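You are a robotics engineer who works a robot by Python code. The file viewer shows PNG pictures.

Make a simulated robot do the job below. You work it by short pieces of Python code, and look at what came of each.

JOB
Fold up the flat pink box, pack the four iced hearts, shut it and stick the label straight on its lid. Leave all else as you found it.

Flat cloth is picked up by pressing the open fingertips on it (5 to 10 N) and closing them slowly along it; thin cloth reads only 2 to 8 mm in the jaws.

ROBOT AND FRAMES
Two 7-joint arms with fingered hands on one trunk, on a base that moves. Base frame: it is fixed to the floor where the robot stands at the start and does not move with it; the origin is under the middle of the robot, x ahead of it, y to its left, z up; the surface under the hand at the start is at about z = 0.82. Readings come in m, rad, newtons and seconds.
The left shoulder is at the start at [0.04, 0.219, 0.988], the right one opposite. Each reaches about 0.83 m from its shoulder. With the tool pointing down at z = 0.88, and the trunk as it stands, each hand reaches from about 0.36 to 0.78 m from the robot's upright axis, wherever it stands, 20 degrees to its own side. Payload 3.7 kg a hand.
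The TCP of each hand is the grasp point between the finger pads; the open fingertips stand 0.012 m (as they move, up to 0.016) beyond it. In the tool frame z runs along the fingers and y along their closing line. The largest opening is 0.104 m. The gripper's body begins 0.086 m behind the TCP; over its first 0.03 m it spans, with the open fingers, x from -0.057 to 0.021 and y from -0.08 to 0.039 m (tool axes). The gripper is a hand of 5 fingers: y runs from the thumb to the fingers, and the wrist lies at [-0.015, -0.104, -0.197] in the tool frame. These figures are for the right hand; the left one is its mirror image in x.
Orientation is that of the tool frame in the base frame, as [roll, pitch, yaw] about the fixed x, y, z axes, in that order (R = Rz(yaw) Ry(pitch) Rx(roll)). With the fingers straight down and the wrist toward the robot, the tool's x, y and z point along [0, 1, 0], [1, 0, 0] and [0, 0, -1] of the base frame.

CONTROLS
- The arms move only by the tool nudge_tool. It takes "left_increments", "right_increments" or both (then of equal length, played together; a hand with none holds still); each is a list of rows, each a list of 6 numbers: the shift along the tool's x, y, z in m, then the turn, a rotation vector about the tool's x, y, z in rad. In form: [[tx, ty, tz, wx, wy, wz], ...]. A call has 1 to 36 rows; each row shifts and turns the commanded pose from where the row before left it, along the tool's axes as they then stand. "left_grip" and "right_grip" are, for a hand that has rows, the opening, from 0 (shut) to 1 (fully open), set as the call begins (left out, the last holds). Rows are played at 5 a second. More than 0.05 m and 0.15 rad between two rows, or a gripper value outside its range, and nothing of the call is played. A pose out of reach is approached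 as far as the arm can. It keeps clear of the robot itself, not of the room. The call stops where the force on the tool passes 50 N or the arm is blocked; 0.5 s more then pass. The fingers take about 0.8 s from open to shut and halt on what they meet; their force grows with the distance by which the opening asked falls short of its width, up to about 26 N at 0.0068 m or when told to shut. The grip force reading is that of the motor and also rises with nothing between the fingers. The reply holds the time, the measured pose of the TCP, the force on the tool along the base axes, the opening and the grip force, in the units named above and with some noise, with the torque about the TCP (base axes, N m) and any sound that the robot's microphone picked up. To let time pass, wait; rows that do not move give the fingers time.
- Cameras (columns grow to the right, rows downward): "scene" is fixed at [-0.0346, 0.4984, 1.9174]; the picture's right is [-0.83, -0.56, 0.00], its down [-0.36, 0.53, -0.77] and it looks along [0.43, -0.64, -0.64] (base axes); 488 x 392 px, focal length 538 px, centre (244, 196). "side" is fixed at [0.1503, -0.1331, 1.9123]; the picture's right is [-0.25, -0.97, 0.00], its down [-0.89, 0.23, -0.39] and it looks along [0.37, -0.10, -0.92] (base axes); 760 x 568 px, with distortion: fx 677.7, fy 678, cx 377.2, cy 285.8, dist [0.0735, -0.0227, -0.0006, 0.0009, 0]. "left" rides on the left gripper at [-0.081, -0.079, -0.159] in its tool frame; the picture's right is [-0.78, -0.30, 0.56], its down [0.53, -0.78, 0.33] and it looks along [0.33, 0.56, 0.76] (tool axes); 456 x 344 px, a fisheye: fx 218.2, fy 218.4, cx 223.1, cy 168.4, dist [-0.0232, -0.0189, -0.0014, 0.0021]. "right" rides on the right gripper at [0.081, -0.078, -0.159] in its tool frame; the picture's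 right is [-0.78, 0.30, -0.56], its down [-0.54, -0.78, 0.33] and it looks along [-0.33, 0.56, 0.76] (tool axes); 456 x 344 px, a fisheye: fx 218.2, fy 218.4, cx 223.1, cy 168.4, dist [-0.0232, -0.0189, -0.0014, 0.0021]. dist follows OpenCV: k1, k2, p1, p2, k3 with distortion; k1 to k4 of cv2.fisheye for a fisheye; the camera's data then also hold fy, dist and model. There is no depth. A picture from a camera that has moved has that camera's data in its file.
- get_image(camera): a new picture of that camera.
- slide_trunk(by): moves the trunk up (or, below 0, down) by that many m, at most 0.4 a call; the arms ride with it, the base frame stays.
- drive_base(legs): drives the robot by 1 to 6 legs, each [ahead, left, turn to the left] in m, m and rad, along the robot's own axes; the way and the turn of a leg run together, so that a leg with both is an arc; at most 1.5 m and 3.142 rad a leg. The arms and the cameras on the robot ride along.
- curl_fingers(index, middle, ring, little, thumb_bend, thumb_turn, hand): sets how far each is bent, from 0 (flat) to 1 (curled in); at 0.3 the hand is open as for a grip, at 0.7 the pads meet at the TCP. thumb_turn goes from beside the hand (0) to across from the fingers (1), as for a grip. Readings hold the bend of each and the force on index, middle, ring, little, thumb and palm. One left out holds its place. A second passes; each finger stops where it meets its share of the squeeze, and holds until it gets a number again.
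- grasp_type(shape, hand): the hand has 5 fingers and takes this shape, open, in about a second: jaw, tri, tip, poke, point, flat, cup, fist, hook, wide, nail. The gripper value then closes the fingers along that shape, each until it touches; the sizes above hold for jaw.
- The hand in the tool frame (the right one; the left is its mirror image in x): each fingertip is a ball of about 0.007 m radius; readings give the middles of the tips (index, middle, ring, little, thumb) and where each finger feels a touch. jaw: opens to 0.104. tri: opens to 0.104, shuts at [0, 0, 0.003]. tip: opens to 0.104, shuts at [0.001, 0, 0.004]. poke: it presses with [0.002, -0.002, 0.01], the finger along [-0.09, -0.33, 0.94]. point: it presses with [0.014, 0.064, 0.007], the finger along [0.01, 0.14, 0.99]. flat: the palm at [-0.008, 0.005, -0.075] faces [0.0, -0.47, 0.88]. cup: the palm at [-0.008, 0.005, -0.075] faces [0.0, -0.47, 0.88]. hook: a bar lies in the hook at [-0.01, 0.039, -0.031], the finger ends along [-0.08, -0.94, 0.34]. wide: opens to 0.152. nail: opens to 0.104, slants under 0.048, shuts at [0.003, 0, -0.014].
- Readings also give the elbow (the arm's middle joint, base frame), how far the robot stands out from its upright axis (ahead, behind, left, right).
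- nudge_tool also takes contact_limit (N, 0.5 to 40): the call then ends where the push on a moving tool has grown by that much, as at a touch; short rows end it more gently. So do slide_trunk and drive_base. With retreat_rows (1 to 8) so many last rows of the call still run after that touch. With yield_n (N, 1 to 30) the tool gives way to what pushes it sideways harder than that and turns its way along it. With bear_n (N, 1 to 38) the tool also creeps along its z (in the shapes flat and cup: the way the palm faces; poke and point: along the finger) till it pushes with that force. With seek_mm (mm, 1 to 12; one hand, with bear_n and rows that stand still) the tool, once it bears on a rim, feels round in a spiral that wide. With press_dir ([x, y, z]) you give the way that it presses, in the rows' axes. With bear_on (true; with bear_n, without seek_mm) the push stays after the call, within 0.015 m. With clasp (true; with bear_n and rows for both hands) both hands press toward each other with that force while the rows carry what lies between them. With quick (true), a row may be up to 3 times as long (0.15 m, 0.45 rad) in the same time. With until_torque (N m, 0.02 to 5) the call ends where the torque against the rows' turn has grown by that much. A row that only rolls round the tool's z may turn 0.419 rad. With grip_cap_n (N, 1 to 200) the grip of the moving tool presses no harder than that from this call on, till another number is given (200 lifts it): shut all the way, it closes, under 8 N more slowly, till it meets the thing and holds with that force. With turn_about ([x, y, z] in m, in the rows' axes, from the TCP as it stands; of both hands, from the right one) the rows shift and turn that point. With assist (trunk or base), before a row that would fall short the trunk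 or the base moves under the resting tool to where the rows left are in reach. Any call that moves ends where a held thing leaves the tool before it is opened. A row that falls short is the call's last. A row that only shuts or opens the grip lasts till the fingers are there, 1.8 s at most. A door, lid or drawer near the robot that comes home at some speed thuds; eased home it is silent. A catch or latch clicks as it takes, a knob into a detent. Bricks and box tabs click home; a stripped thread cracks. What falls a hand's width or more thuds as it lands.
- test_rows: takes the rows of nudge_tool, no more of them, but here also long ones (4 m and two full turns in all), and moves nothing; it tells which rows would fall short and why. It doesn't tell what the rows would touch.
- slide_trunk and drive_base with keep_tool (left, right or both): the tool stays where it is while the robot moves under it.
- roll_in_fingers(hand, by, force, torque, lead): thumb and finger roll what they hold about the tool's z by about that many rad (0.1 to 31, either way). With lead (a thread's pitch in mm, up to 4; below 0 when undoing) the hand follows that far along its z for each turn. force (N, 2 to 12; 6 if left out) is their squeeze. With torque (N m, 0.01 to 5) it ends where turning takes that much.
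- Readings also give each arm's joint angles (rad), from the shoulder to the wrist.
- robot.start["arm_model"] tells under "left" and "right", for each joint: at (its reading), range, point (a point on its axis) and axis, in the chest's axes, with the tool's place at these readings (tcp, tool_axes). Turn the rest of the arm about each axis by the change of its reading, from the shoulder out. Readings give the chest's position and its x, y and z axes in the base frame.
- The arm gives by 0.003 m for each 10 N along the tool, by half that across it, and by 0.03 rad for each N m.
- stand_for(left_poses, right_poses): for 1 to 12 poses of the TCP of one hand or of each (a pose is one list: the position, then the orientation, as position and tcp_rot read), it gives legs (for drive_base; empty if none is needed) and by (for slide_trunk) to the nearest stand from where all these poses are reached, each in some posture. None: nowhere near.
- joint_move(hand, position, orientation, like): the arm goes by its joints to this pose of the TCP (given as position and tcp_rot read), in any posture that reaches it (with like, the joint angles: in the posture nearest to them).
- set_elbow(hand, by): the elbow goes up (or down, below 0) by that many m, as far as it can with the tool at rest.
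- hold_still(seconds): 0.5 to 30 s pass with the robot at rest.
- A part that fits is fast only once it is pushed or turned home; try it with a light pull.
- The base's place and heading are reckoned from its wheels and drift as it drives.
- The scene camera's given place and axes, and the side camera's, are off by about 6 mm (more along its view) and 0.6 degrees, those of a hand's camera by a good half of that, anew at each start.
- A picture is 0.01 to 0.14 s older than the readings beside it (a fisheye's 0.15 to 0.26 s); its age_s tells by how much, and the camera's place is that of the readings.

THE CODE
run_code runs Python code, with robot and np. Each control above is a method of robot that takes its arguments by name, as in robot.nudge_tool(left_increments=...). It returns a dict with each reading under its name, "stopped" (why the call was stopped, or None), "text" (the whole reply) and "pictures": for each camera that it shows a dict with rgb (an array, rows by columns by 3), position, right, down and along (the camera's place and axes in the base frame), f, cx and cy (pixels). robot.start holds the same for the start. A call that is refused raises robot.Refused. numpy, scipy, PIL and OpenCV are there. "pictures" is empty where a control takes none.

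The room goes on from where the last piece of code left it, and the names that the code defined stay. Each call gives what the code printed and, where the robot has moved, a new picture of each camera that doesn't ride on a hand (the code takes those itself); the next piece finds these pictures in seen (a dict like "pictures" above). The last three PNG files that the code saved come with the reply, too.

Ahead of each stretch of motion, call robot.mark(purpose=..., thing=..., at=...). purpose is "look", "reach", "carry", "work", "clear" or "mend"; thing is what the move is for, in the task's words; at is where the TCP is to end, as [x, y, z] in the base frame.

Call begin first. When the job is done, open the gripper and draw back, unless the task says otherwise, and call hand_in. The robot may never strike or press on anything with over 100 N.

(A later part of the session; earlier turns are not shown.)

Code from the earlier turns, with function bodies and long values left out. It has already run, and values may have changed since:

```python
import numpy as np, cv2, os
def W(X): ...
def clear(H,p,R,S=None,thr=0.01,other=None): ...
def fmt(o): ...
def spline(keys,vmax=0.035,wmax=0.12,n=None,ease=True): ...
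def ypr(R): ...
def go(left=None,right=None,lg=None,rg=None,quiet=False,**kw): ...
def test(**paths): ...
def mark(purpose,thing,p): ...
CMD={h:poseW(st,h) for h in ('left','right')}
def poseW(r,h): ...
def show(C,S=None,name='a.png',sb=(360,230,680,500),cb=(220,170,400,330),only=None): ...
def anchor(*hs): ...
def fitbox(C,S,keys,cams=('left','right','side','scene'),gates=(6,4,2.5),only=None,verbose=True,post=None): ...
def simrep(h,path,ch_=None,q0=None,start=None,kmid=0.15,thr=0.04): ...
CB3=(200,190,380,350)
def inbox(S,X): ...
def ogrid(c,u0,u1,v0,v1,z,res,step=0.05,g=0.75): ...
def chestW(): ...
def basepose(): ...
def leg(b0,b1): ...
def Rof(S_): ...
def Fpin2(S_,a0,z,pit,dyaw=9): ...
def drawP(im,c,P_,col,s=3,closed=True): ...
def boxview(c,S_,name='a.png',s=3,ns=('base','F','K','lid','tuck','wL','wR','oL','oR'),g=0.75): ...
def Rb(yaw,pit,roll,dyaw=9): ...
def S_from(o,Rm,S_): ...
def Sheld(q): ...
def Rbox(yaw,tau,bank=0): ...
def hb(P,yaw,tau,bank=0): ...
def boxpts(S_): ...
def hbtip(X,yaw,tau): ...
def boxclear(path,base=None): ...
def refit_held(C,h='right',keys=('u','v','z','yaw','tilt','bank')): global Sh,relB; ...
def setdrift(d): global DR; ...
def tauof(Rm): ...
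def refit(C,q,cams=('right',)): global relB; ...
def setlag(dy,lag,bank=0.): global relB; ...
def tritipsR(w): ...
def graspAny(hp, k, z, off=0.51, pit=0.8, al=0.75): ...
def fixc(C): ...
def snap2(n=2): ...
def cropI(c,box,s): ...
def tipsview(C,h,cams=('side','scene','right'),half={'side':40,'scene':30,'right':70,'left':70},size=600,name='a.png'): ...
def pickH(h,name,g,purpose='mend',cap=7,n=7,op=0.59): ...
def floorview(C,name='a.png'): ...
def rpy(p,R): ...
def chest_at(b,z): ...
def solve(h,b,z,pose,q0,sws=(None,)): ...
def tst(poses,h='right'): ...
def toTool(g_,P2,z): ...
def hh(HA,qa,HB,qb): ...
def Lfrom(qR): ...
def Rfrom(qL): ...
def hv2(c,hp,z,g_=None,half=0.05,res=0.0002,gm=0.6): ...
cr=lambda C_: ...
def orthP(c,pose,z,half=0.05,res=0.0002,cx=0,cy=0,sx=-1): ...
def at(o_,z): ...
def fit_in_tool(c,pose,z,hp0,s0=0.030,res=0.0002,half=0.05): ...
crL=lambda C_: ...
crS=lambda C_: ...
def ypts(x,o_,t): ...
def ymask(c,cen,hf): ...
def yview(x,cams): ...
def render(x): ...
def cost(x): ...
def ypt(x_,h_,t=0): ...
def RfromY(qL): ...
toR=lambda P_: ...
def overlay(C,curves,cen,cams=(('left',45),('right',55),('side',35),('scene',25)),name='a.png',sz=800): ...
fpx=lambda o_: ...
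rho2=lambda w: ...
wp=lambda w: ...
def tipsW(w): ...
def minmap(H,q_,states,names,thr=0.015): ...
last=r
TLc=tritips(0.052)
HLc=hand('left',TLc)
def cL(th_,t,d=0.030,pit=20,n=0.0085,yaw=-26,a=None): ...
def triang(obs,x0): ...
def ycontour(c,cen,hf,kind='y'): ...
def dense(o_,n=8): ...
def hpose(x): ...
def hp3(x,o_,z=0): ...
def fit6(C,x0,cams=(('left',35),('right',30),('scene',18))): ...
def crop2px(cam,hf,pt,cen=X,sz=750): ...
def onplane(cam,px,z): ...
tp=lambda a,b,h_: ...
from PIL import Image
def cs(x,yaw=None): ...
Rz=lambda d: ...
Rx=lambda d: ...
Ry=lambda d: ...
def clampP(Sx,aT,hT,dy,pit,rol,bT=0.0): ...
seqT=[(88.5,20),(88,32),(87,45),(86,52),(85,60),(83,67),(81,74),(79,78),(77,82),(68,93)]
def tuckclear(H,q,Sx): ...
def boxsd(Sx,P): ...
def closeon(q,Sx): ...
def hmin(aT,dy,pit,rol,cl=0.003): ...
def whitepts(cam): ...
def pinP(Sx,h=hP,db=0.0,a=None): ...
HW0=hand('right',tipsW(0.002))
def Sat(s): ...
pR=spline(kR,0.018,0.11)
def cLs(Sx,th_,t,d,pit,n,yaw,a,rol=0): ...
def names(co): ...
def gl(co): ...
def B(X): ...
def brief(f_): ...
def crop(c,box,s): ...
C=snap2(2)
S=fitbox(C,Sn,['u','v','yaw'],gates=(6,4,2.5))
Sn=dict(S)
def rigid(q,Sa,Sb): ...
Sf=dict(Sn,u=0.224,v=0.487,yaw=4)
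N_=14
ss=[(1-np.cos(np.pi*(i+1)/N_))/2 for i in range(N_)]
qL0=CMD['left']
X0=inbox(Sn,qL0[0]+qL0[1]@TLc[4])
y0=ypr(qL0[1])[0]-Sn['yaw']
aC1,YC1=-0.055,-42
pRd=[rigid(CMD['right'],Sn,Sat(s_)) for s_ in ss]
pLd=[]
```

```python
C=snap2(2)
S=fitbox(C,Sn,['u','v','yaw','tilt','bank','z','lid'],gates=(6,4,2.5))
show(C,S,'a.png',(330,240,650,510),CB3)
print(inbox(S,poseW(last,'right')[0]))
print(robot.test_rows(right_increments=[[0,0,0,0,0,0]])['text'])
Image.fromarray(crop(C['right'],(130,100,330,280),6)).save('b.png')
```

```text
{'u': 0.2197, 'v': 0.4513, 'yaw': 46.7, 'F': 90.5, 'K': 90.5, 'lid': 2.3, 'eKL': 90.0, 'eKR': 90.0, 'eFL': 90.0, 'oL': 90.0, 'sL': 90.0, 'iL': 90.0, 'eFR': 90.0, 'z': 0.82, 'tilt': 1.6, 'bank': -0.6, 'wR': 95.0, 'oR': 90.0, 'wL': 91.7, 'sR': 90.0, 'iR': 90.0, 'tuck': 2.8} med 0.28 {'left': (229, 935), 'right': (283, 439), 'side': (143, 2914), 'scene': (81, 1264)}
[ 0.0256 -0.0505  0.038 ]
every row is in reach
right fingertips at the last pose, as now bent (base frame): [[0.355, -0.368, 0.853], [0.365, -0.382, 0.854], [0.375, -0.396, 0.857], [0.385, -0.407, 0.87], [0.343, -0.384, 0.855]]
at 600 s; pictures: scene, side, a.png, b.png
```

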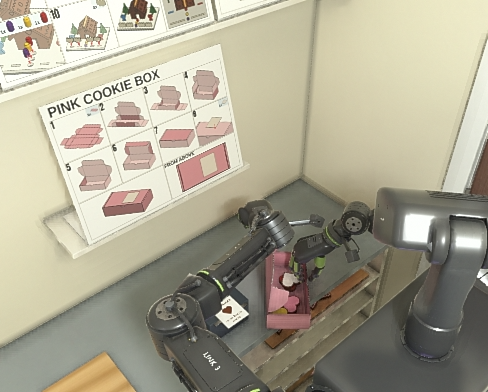

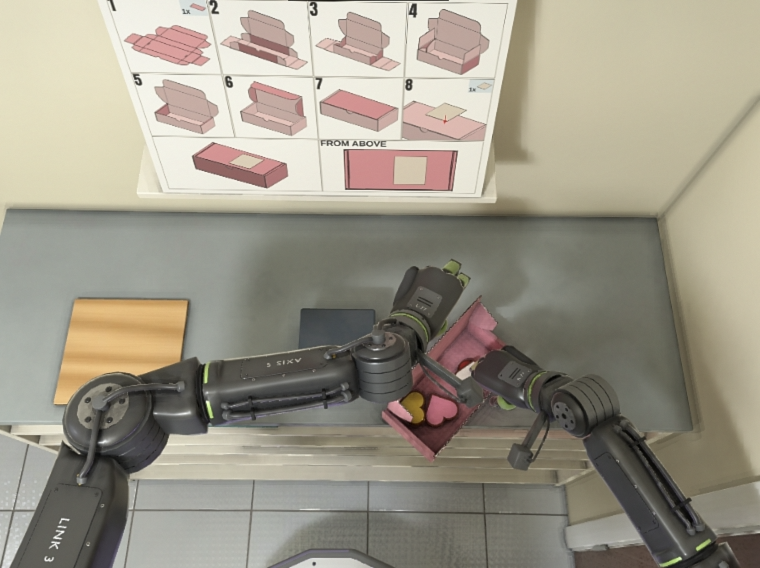

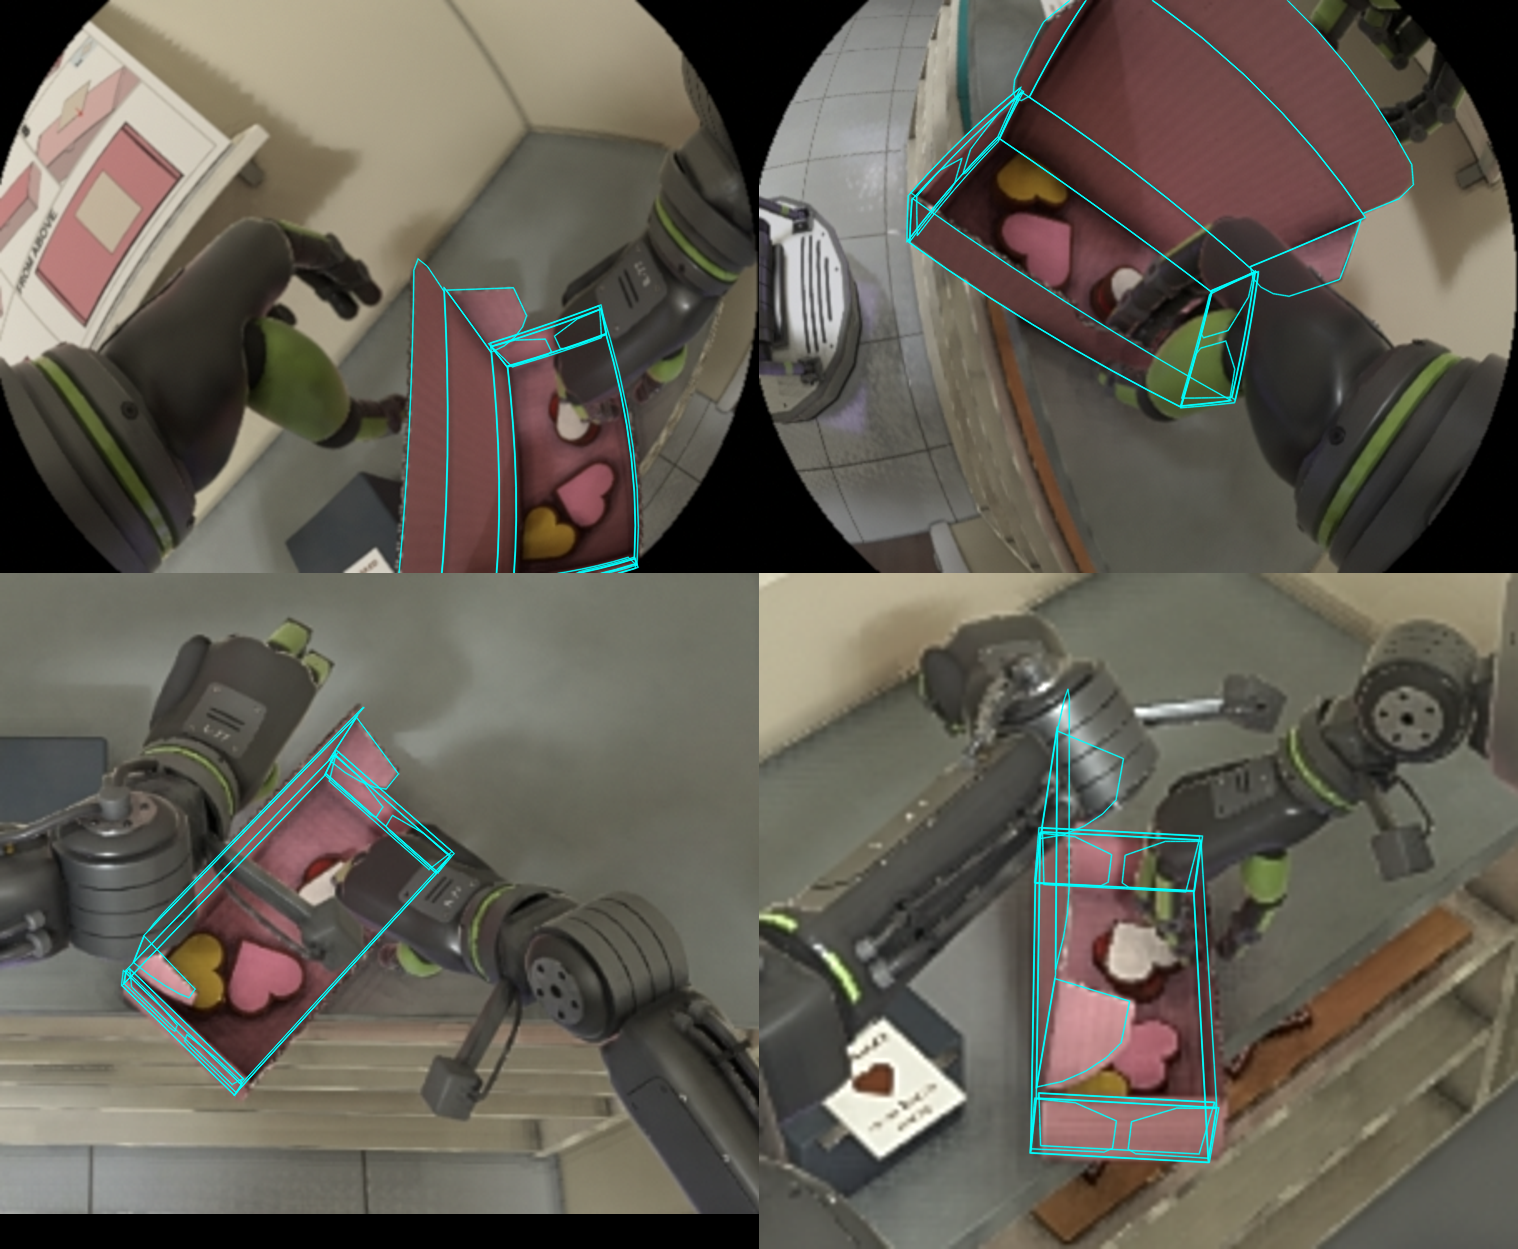

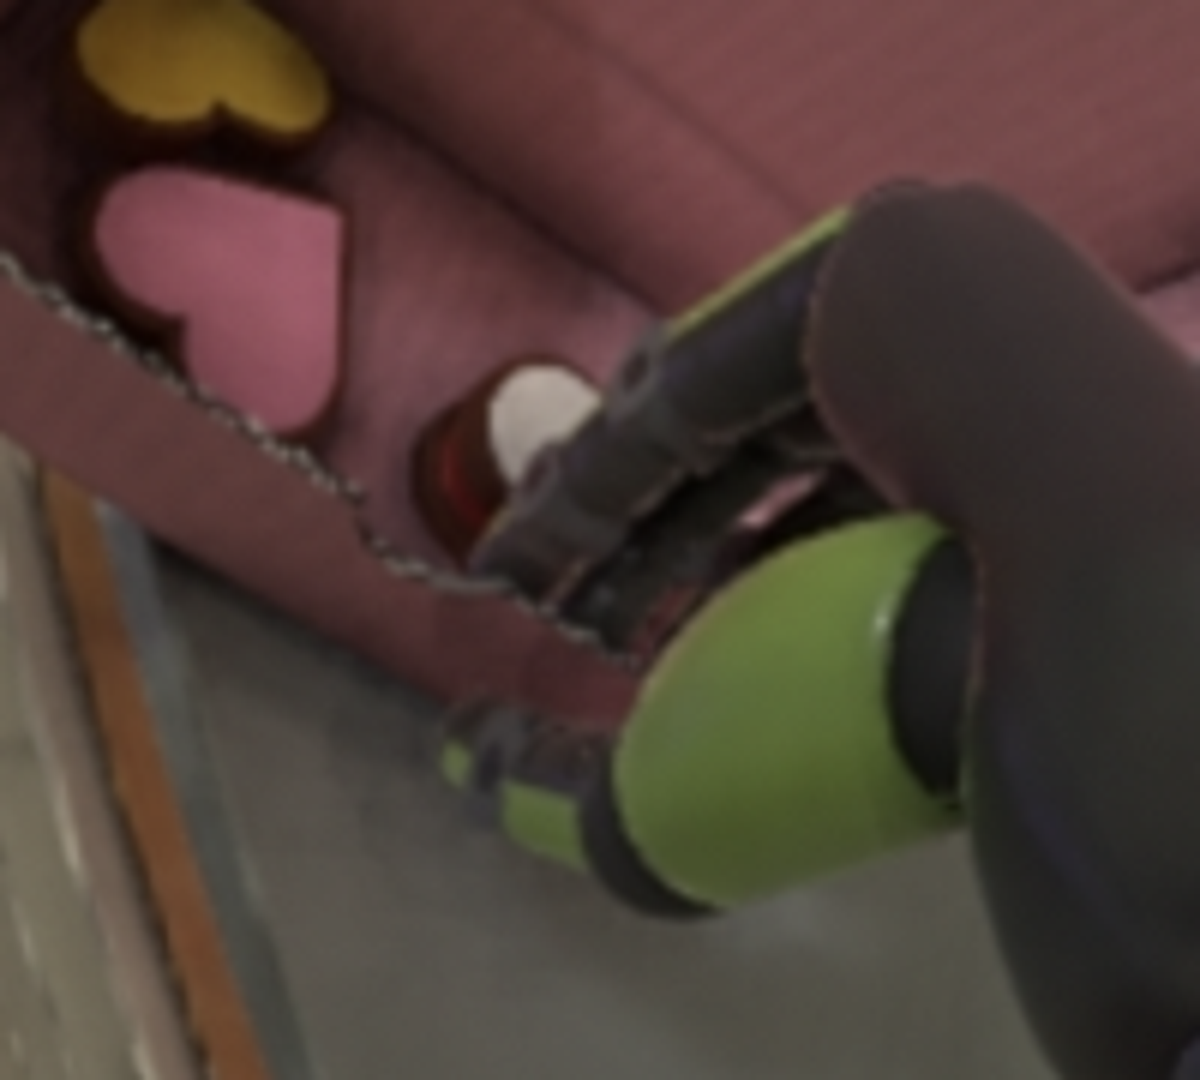

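```python
pLd2=[pLd[1]]*2+pLd[2:]
mark('mend','pink box, back from the edge',pRd[-1][0])
r=go(left=pLd2,right=pRd)
print(last['right_fingertips'],last.get('right_touch'),last['right_grasp_force'])
C=snap2(2)
S=fitbox(C,Sf,['u','v','yaw','tilt','bank','z','lid','tuck'],gates=(9,6,4,2.5))
show(C,S,'a.png',(330,240,650,510),CB3)
print(inbox(S,poseW(last,'right')[0]))
```

```text
t=603.5 stopped=None
  left p [0.1845 0.5711 1.0146] ypr [-38.   18.1  -0.2] dcmd [0.1 0.1 1.1] F [0.1 0.1 0.3] w 0.0518 ff [0.0, 0.0, 0.1, 0.0, 0.2, 0.1] elb [-0.198  0.333  1.176] m0.39 sw82
  right p [0.254  0.4371 0.8568] ypr [ 4.1 -0.1 -0. ] dcmd [-0.5 -0.3 -1.5] F [-0.2 -0.1  0.2] w 0.0001 ff [16.2, 5.6, 2.9, 0.0, 24.9, 0.1] elb [0.456 0.105 1.032] m0.51 sw63
  > right_touch: [[0.006, -0.0007, 0.0037], [-0.0114, -0.003, 0.0041], [-0.0264, -0.0046, -0.0004], -, [0.0004, -0.0033, 0.0026]] | left joints allow a turn about the tool's z of: [0.349, -1.222] | right joints allow a turn about the tool's z of: [1.222, -3.316] | stops so far: 1
[[0.006, 0.0031, 0.0044], [-0.0108, 0.0012, 0.0029], [-0.0279, 0.0012, 0.0008], [-0.0435, 0.0016, -0.0127], [0.0016, -0.0085, 0.0028]] [[0.006, -0.0007, 0.0037], [-0.0114, -0.003, 0.0041], [-0.0264, -0.0046, -0.0004], None, [0.0004, -0.0033, 0.0026]] 26.0
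{'u': 0.2272, 'v': 0.4841, 'yaw': 0.1, 'F': 90.5, 'K': 90.5, 'lid': 5.7, 'eKL': 90.0, 'eKR': 90.0, 'eFL': 90.0, 'oL': 90.0, 'sL': 90.0, 'iL': 90.0, 'eFR': 90.0, 'z': 0.8229, 'tilt': -1.2, 'bank': 1.0, 'wR': 95.0, 'oR': 90.0, 'wL': 91.7, 'sR': 90.0, 'iR': 90.0, 'tuck': 2.6} med 0.27 {'left': (279, 972), 'right': (295, 456), 'side': (317, 3045), 'scene': (136, 1311)}
[ 0.0261 -0.0477  0.0334]
at 603 s; pictures: scene, side, a.png
```

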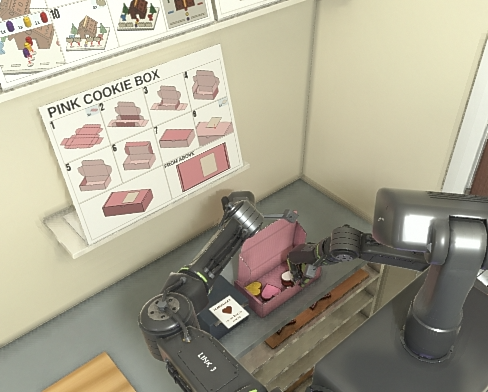

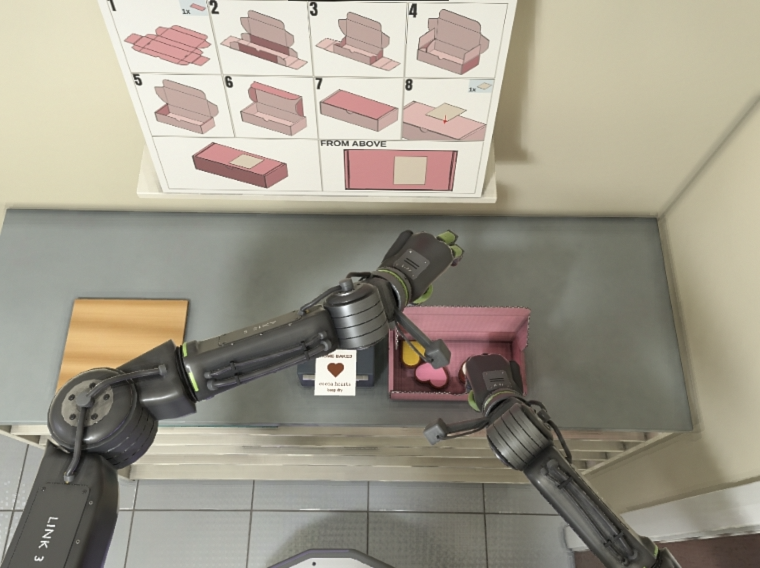

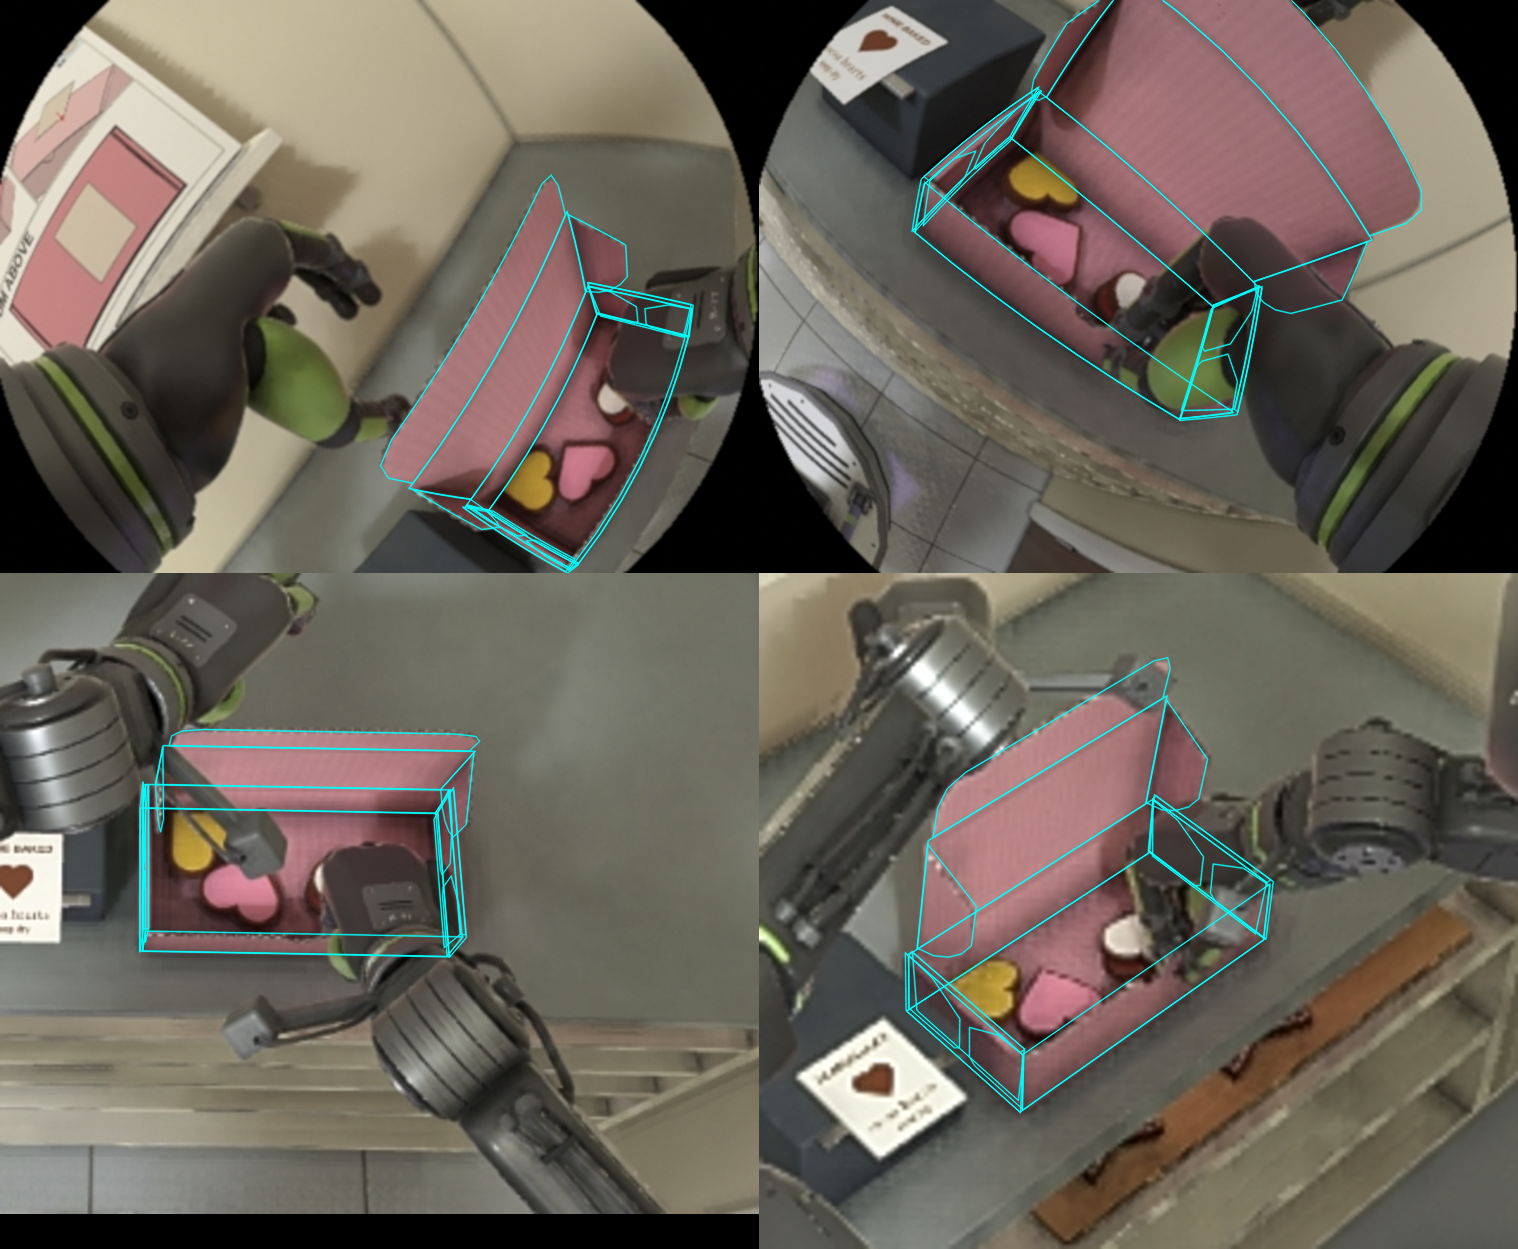

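```python
S=fitbox(C,dict(S,z=0.8206,tilt=0,bank=0),['u','v','yaw','lid','tuck'],gates=(6,4,2.5))
Sf=dict(S)
def tuckclear(H,q,Sx):
    m_=(9,'')
    for th_,t in seqT+[(a_,14) for a_ in (30,45,60,75)]+[(88,92)]:
        c_=clear(H,q[0],q[1],dict(Sx,lid=th_,tuck=t),0.02)
        for kk,vv in c_.items():
            if kk[0] in('tuck','lid','wR') and vv<m_[0]: m_=(vv,kk,th_,t)
    return m_
for rol_ in (-45,-52):
  for pit_ in (5,9):
    for aT in (0.091,0.096):
      for dy in (2,6):
        hT=hmin(aT,dy,pit_,rol_,0.004); q=clampP(Sf,aT,hT,dy,pit_,rol_); H,inf=closeon(q,Sf); tc=tuckclear(H,q,Sf)
        print(rol_,pit_,aT,dy,'hT %.3f'%hT,'|',' '.join('%s w%d j%d a%.3f h%.3f'%(f[0],v[0],v[1],v[2][0],v[2][2]) for f,v in inf.items() if f!='little'),'|',round(tc[0]*1000,1),tc[1:])
```

```text
{'u': 0.2288, 'v': 0.4854, 'yaw': -0.5, 'F': 90.5, 'K': 90.5, 'lid': 4.5, 'eKL': 90.0, 'eKR': 90.0, 'eFL': 90.0, 'oL': 90.0, 'sL': 90.0, 'iL': 90.0, 'eFR': 90.0, 'z': 0.8206, 'tilt': 0.0, 'bank': 0.0, 'wR': 95.0, 'oR': 90.0, 'wL': 91.7, 'sR': 90.0, 'iR': 90.0, 'tuck': 2.0} med 0.42 {'left': (281, 972), 'right': (275, 456), 'side': (307, 3045), 'scene': (135, 1311)}
-45 5 0.091 2 hT 0.025 | i w129 j5 a0.103 h0.054 m w102 j0 a0.094 h0.019 r w96 j0 a0.109 h0.010 t w125 j5 a0.111 h0.039 | 0.6 (('tuck', 'thumb'), 85, 60)
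-45 5 0.091 6 hT 0.025 | i w128 j5 a0.098 h0.054 m w102 j0 a0.090 h0.019 r w96 j0 a0.105 h0.010 t w120 j4 a0.111 h0.034 | 0.9 (('lid', 'index'), 88, 32)
-45 5 0.096 2 hT 0.025 | i w128 j5 a0.108 h0.054 m w102 j0 a0.099 h0.019 r w80 j0 a0.114 h0.009 t w116 j4 a0.112 h0.034 | 3.8 (('lid', 'index'), 88, 32)
-45 5 0.096 6 hT 0.025 | i w128 j5 a0.103 h0.054 m w102 j0 a0.095 h0.019 r w93 j0 a0.110 h0.010 t w112 j3 a0.112 h0.030 | 2.3 (('lid', 'index'), 79, 78)
-45 9 0.091 2 hT 0.022 | i w134 j5 a0.104 h0.056 m w102 j0 a0.094 h0.020 r w94 j0 a0.109 h0.010 t w123 j5 a0.111 h0.031 | 2.5 (('lid', 'index'), 88, 32)
-45 9 0.091 6 hT 0.022 | i w132 j5 a0.099 h0.055 m w102 j0 a0.090 h0.020 r w94 j0 a0.105 h0.010 t w119 j4 a0.111 h0.026 | 0.8 (('lid', 'index'), 30, 14)
-45 9 0.096 2 hT 0.022 | i w132 j5 a0.108 h0.055 m w102 j0 a0.099 h0.020 r w80 j0 a0.114 h0.009 t w116 j3 a0.108 h0.022 | 4.0 (('lid', 'index'), 88, 32)
-45 9 0.096 6 hT 0.022 | i w132 j5 a0.104 h0.055 m w102 j0 a0.095 h0.020 r w91 j0 a0.110 h0.010 t w112 j2 a0.108 h0.018 | 2.3 (('lid', 'index'), 88, 32)
-52 5 0.091 2 hT 0.028 | i w128 j5 a0.105 h0.055 m w102 j0 a0.093 h0.021 r w97 j0 a0.106 h0.010 t w122 j4 a0.109 h0.035 | -0.8 (('tuck', 'thumb'), 85, 60)
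-52 5 0.091 6 hT 0.028 | i w126 j5 a0.101 h0.054 m w102 j0 a0.088 h0.021 r w96 j0 a0.102 h0.010 t w118 j3 a0.109 h0.032 | 1.5 (('lid', 'index'), 75, 14)
-52 5 0.096 2 hT 0.028 | i w124 j5 a0.110 h0.054 m w102 j0 a0.098 h0.021 r w91 j0 a0.111 h0.010 t w115 j3 a0.109 h0.031 | 3.2 (('tuck', 'thumb'), 85, 60)
-52 5 0.096 6 hT 0.028 | i w126 j5 a0.106 h0.054 m w102 j0 a0.093 h0.021 r w95 j0 a0.107 h0.010 t w112 j2 a0.109 h0.028 | 2.8 (('lid', 'index'), 86, 52)
-52 9 0.091 2 hT 0.024 | i w132 j5 a0.106 h0.056 m w102 j0 a0.093 h0.021 r w95 j0 a0.106 h0.010 t w121 j4 a0.109 h0.027 | 3.0 (('lid', 'index'), 88, 32)
-52 9 0.091 6 hT 0.024 | i w130 j5 a0.102 h0.055 m w102 j0 a0.088 h0.021 r w94 j0 a0.102 h0.010 t w118 j3 a0.109 h0.023 | 1.5 (('lid', 'index'), 88, 32)
-52 9 0.096 2 hT 0.024 | i w129 j4 a0.107 h0.052 m w102 j0 a0.098 h0.021 r w89 j0 a0.111 h0.010 t w115 j3 a0.109 h0.023 | 4.3 (('lid', 'index'), 79, 78)
-52 9 0.096 6 hT 0.024 | i w130 j5 a0.107 h0.055 m w102 j0 a0.093 h0.021 r w93 j0 a0.107 h0.010 t w112 j2 a0.109 h0.020 | 3.0 (('lid', 'index'), 88, 32)
at 603 s; pictures: none, as the robot has not moved
```

```python
seq1=[(9,5,0.029,18,0.013),(17,8,0.030,18,0.0095),(26,10,0.03,18,0.0085),(35,11,0.03,18,0.0085)]
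keys=[CMD['left']]+[cLs(S,*x_,YC1,aC1) for x_ in seq1]
path=spline(keys,0.006,0.08); print(len(path), test(left=path))
print([hh(HW0,poseW(last,'right'),HLc,q_) for q_ in path[::4]])
mark('work','hold the pink box down',CMD['right'][0])
r=go(right=[CMD['right']]*2,bear_n=11,bear_on=True)
print(r['text'][-300:])
```

```text
test: every row is in reach
left fingertips at the last pose, as now bent (base frame): [[0.433, -0.343, 0.998], [0.447, -0.334, 0.998], [0.431, -0.277, 1.042], [0.438, -0.269, 1.048], [0.406, -0.285, 0.978]]
17 None
[(np.float64(81.3), 'wrist', 'cam'), (np.float64(73.3), 'wrist', 'cam'), (np.float64(64.2), 'wrist', 'cam'), (np.float64(55.6), 'wrist', 'cam'), (np.float64(49.4), 'wrist', 'cam')]
t=604.4 stopped=None
  left p [0.1849 0.569  1.0137] ypr [-37.8  18.1  -0.2] dcmd [ 0.6 -1.9  0.2] F [ 1.3  0.7 -0.9] w 0.0518 ff [0.1, 0.0, 0.1, 0.1, 0.2, 0.0] elb [-0.199  0.332  1.178] m0.39 sw82
  right p [0.2552 0.4375 0.8553] ypr [ 4.2  0.5 -0.1] dcmd [ 0.8  0.1 -3. ] F [-0.9 -3.1 11.1] w 0.0001 ff [16.0, 5.9, 2.8, 0.1, 28.0, 0.0] elb [0.453 0.104 1.032] m0.52 sw63
  > right_touch: [[0.0059, -0.0004, 0.0037], [-0.0109, -0.0024, 0.0029], [-0.0262, -0.0046, -0.0003], -, [0.0003, -0.0042, 0.0028]] | right joints allow a turn about the tool's z of: [1.222, -3.316] | stops so far: 1
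f: [1.222, -3.316]
trunk travel left (down, up): [-0.464, 0.007]
robot x, y, heading: [-0.0199, 0.0067, -0.263]
stands out: [0.646, 0.297, 0.272, 0.537]
chest position: [-0.0194, 0.0064, 1.2242]
chest axes: [[0.9662, -0.2579, -0.001], [0.2579, 0.9662, 0.0012], [0.0007, -0.0014, 1.0]]
stops so far: 1
at 604 s; pictures: scene, side
```

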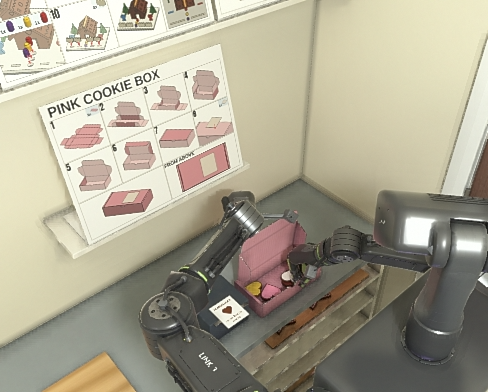

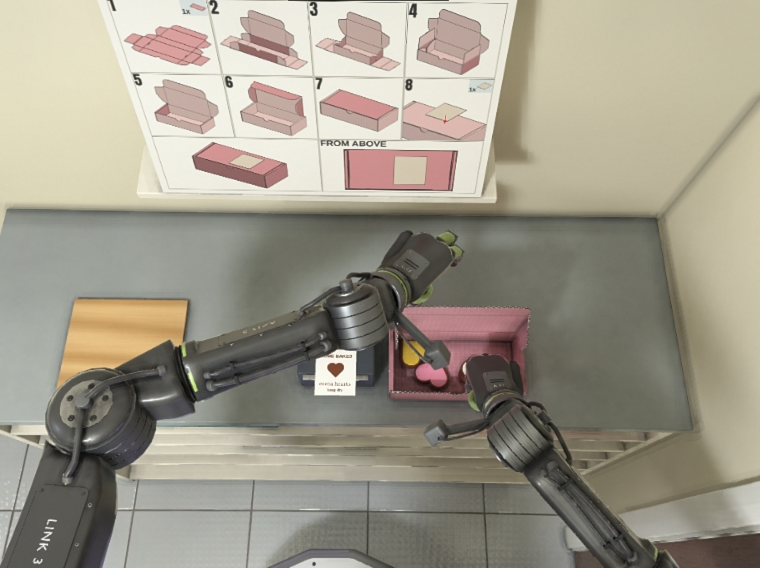

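```python
mark('work','shut the pink box',path[-1][0])
r=go(left=path,contact_limit=4)
print(last['right_finger forces'],last['right_contact_force'],last['left_finger forces'],last.get('left_touch'))
C=snap2(2)
S2=fitbox(C,dict(S,lid=34,tuck=10),['u','v','yaw','tilt','bank','z','lid','tuck'],gates=(9,6,4,2.5))
show(C,S2,'a.png',(330,240,650,510),CB3)
print(inbox(S2,poseW(last,'right')[0]))
```

```text
t=609.2 stopped=None
  left p [0.1963 0.4869 0.9921] ypr [-42.3  18.1  -0.3] dcmd [1.1 0.1 0.9] F [0.2 1.  0.9] w 0.0519 ff [0.0, 0.0, 0.1, 0.1, 1.1, 0.0] elb [-0.214  0.328  1.152] m0.45 sw80
  right p [0.2551 0.4379 0.8551] ypr [ 4.   0.5 -0. ] dcmd [-0.2 -0.1  3.1] F [ 0.1 -1.7 10.7] w 0.0001 ff [18.1, 5.7, 2.1, 0.0, 27.9, 0.0] elb [0.451 0.105 1.034] m0.52 sw63
  > left_touch: [-, -, -, -, [-0.0046, -0.0379, 0.012]] | right_touch: [[0.0059, -0.0014, 0.0037], [-0.0098, -0.0018, 0.0031], [-0.0277, -0.0039, 0.0], -, [0.0001, -0.004, 0.0035]] | left joints allow a turn about the tool's z of: [0.524, -1.222] | stops so far: 1
[18.1, 5.7, 2.1, 0.0, 27.9, 0.0] [-1.7, 0.4, 10.7] [0.0, 0.0, 0.1, 0.1, 1.1, 0.0] [None, None, None, None, [-0.0046, -0.0379, 0.012]]
{'u': 0.2297, 'v': 0.4847, 'yaw': 0.0, 'F': 90.5, 'K': 90.5, 'lid': 38.4, 'eKL': 90.0, 'eKR': 90.0, 'eFL': 90.0, 'oL': 90.0, 'sL': 90.0, 'iL': 90.0, 'eFR': 90.0, 'z': 0.8198, 'tilt': -1.6, 'bank': 0.6, 'wR': 95.0, 'oR': 90.0, 'wL': 91.7, 'sR': 90.0, 'iR': 90.0, 'tuck': 2.2} med 0.28 {'left': (213, 791), 'right': (76, 118), 'side': (145, 2781), 'scene': (71, 1287)}
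[ 0.0251 -0.0477  0.0342]
at 609 s; pictures: scene, side, a.png
```

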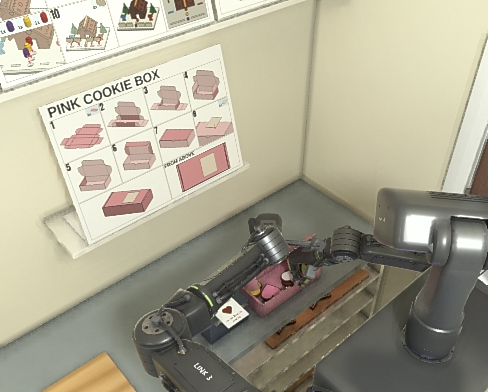

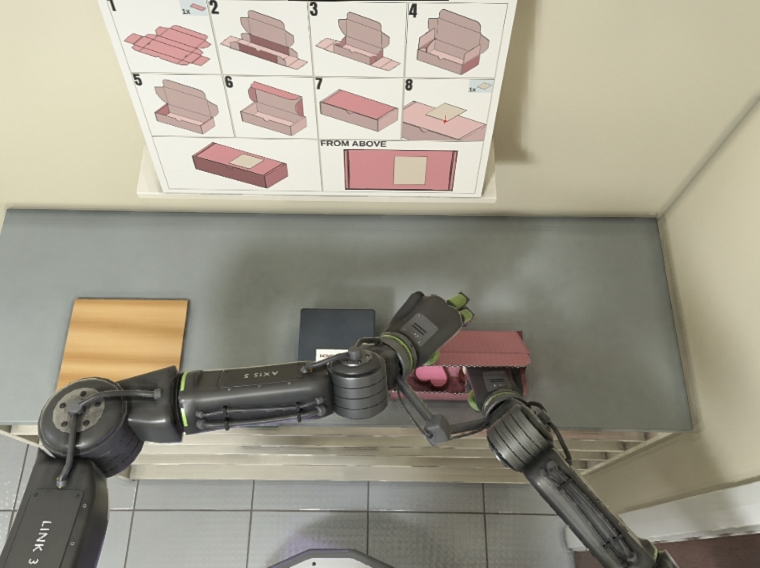

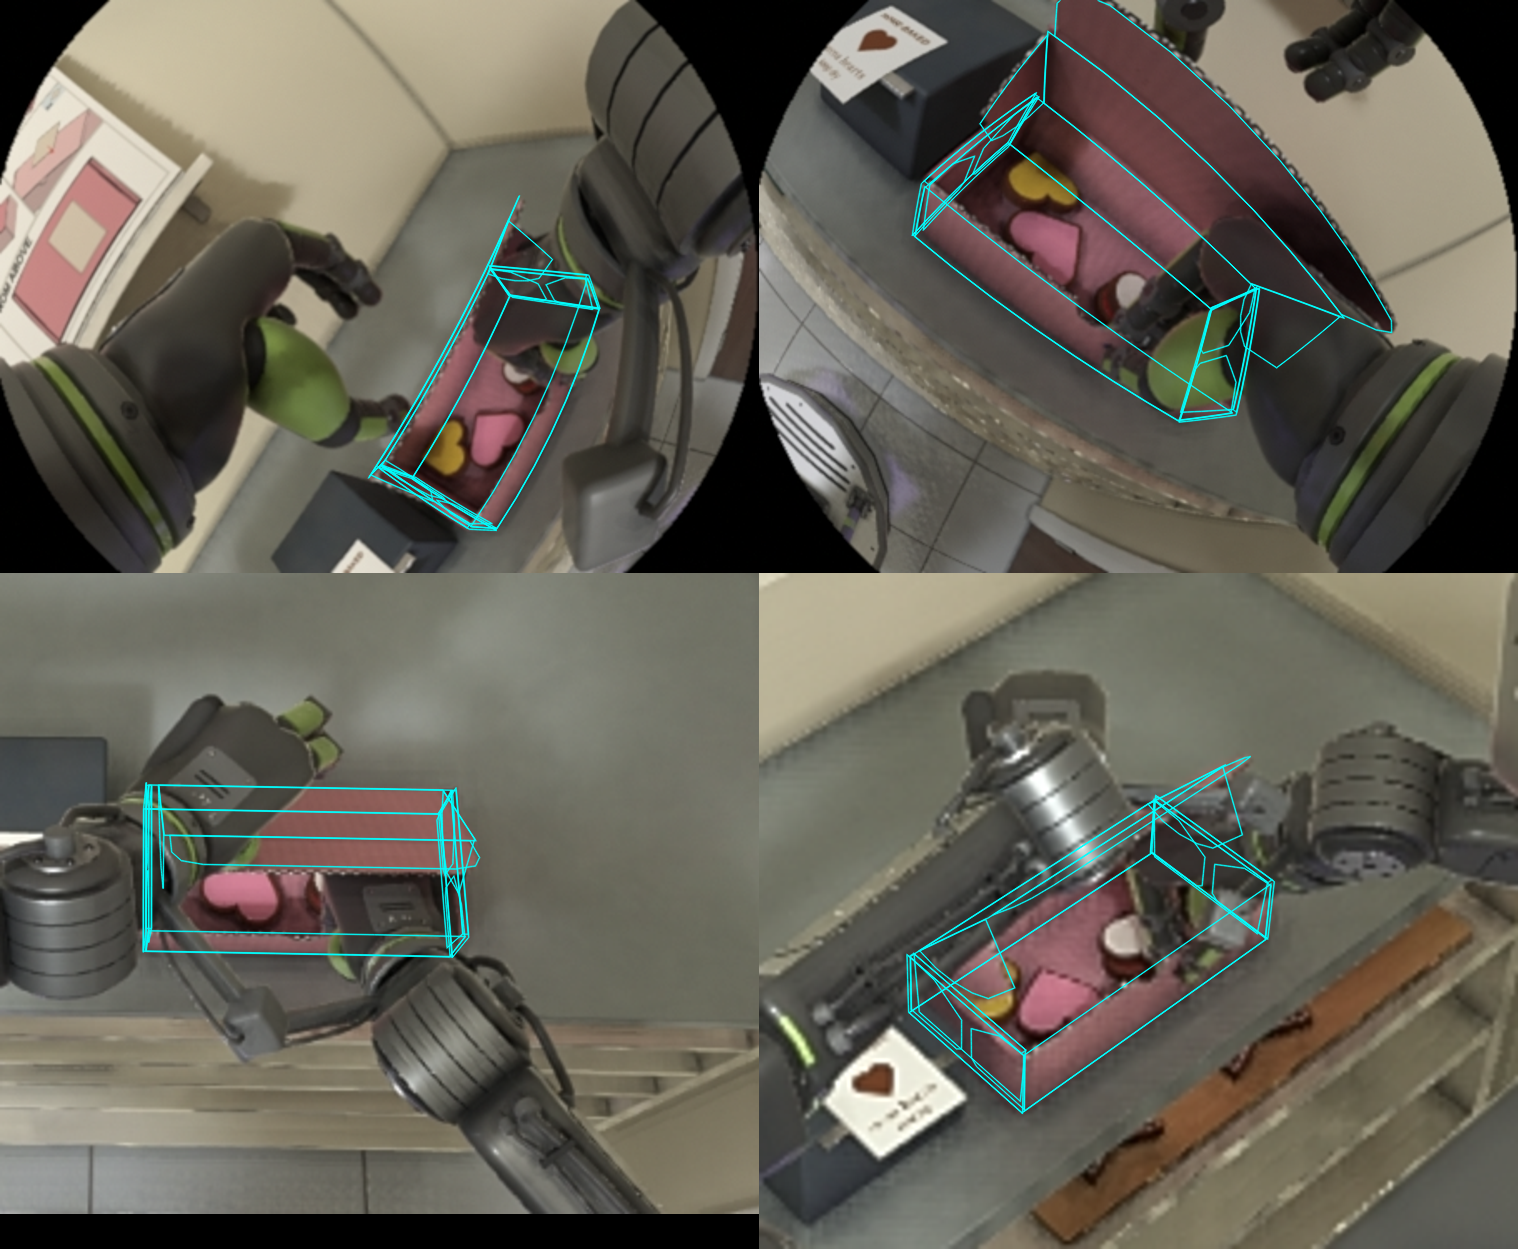

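```python
S=dict(S2,z=0.8206,tilt=0,bank=0); S=fitbox(C,S,['u','v','yaw','lid','tuck'],gates=(4,2.5))
anchor('left')
keys=[CMD['left'],cLs(S,28,2,0.032,18,0.012,-42,-0.052),cLs(S,17,2,0.033,18,0.015,-43,-0.025)]
path=spline(keys,0.012,0.08); print(len(path), test(left=path))
print([hh(HW0,poseW(last,'right'),HLc,q_) for q_ in path[::2]])
mark('reach','tuck of the lid',path[-1][0])
r=go(left=path)
print(last['right_finger forces'],last['right_contact_force'],last['left_finger forces'],last.get('left_touch'))
C=snap2(2)
best=None
for l_ in (18,24,30,36):
    S2=fitbox(C,dict(S,lid=l_,tuck=2),['lid','tuck'],gates=(6,4,2.5))
show(C,S2,'a.png',(330,240,650,510),CB3)
```

```text
{'u': 0.23, 'v': 0.4854, 'yaw': -0.0, 'F': 90.5, 'K': 90.5, 'lid': 37.4, 'eKL': 90.0, 'eKR': 90.0, 'eFL': 90.0, 'oL': 90.0, 'sL': 90.0, 'iL': 90.0, 'eFR': 90.0, 'z': 0.8206, 'tilt': 0.0, 'bank': 0.0, 'wR': 95.0, 'oR': 90.0, 'wL': 91.7, 'sR': 90.0, 'iR': 90.0, 'tuck': 6.1} med 0.26 {'left': (239, 791), 'right': (48, 118), 'side': (158, 2781), 'scene': (74, 1287)}
test: every row is in reach
left fingertips at the last pose, as now bent (base frame): [[0.47, -0.385, 1.02], [0.484, -0.376, 1.02], [0.468, -0.319, 1.065], [0.476, -0.31, 1.07], [0.443, -0.326, 1.0]]
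7 None
[(np.float64(51.9), 'wrist', 'cam'), (np.float64(56.9), 'wrist', 'cam'), (np.float64(56.3), 'wrist', 'cam'), (np.float64(52.6), 'wrist', 'cam')]
t=611.1 stopped=None
  left p [0.2269 0.532  1.0141] ypr [-43.5  18.    0.1] dcmd [ 0.2 -1.  -0.3] F [-0.1 -1.3  0.7] w 0.052 ff [0.0, 0.1, 0.0, 0.0, 0.1, 0.0] elb [-0.178  0.325  1.166] m0.32 sw80
  right p [0.2552 0.438  0.8552] ypr [ 4.   0.5 -0. ] dcmd [-0.1 -0.1  3.2] F [-0.1 -1.4 11.7] w 0.0001 ff [18.3, 5.7, 2.4, 0.1, 27.9, 0.0] elb [0.451 0.105 1.034] m0.52 sw63
  > right_touch: [[0.0056, -0.0018, 0.0038], [-0.0079, -0.0015, 0.004], [-0.0275, -0.004, 0.0008], -, [-0.0002, -0.0027, 0.0035]] | left joints allow a turn about the tool's z of: [0.349, -1.047] | stops so far: 1
[18.3, 5.7, 2.4, 0.1, 27.9, 0.0] [-1.3, 0.5, 11.7] [0.0, 0.1, 0.0, 0.0, 0.1, 0.0] None
{'u': 0.23, 'v': 0.4854, 'yaw': -0.0, 'F': 90.5, 'K': 90.5, 'lid': 17.7, 'eKL': 90.0, 'eKR': 90.0, 'eFL': 90.0, 'oL': 90.0, 'sL': 90.0, 'iL': 90.0, 'eFR': 90.0, 'z': 0.8206, 'tilt': 0.0, 'bank': 0.0, 'wR': 95.0, 'oR': 90.0, 'wL': 91.7, 'sR': 90.0, 'iR': 90.0, 'tuck': -0.8} med 0.45 {'left': (235, 742), 'right': (191, 405), 'side': (242, 2962), 'scene': (105, 1259)}
{'u': 0.23, 'v': 0.4854, 'yaw': -0.0, 'F': 90.5, 'K': 90.5, 'lid': 17.6, 'eKL': 90.0, 'eKR': 90.0, 'eFL': 90.0, 'oL': 90.0, 'sL': 90.0, 'iL': 90.0, 'eFR': 90.0, 'z': 0.8206, 'tilt': 0.0, 'bank': 0.0, 'wR': 95.0, 'oR': 90.0, 'wL': 91.7, 'sR': 90.0, 'iR': 90.0, 'tuck': 20.3} med 0.31 {'left': (53, 742), 'right': (74, 405), 'side': (244, 2962), 'scene': (71, 1259)}
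{'u': 0.23, 'v': 0.4854, 'yaw': -0.0, 'F': 90.5, 'K': 90.5, 'lid': 29.3, 'eKL': 90.0, 'eKR': 90.0, 'eFL': 90.0, 'oL': 90.0, 'sL': 90.0, 'iL': 90.0, 'eFR': 90.0, 'z': 0.8206, 'tilt': 0.0, 'bank': 0.0, 'wR': 95.0, 'oR': 90.0, 'wL': 91.7, 'sR': 90.0, 'iR': 90.0, 'tuck': 4.2} med 0.52 {'left': (45, 742), 'right': (56, 405), 'side': (227, 2962), 'scene': (57, 1259)}
{'u': 0.23, 'v': 0.4854, 'yaw': -0.0, 'F': 90.5, 'K': 90.5, 'lid': 36.3, 'eKL': 90.0, 'eKR': 90.0, 'eFL': 90.0, 'oL': 90.0, 'sL': 90.0, 'iL': 90.0, 'eFR': 90.0, 'z': 0.8206, 'tilt': 0.0, 'bank': 0.0, 'wR': 95.0, 'oR': 90.0, 'wL': 91.7, 'sR': 90.0, 'iR': 90.0, 'tuck': 0.5} med 0.46 {'left': (34, 742), 'right': (54, 405), 'side': (230, 2962), 'scene': (51, 1259)}
at 611 s; pictures: scene, side, a.png
```

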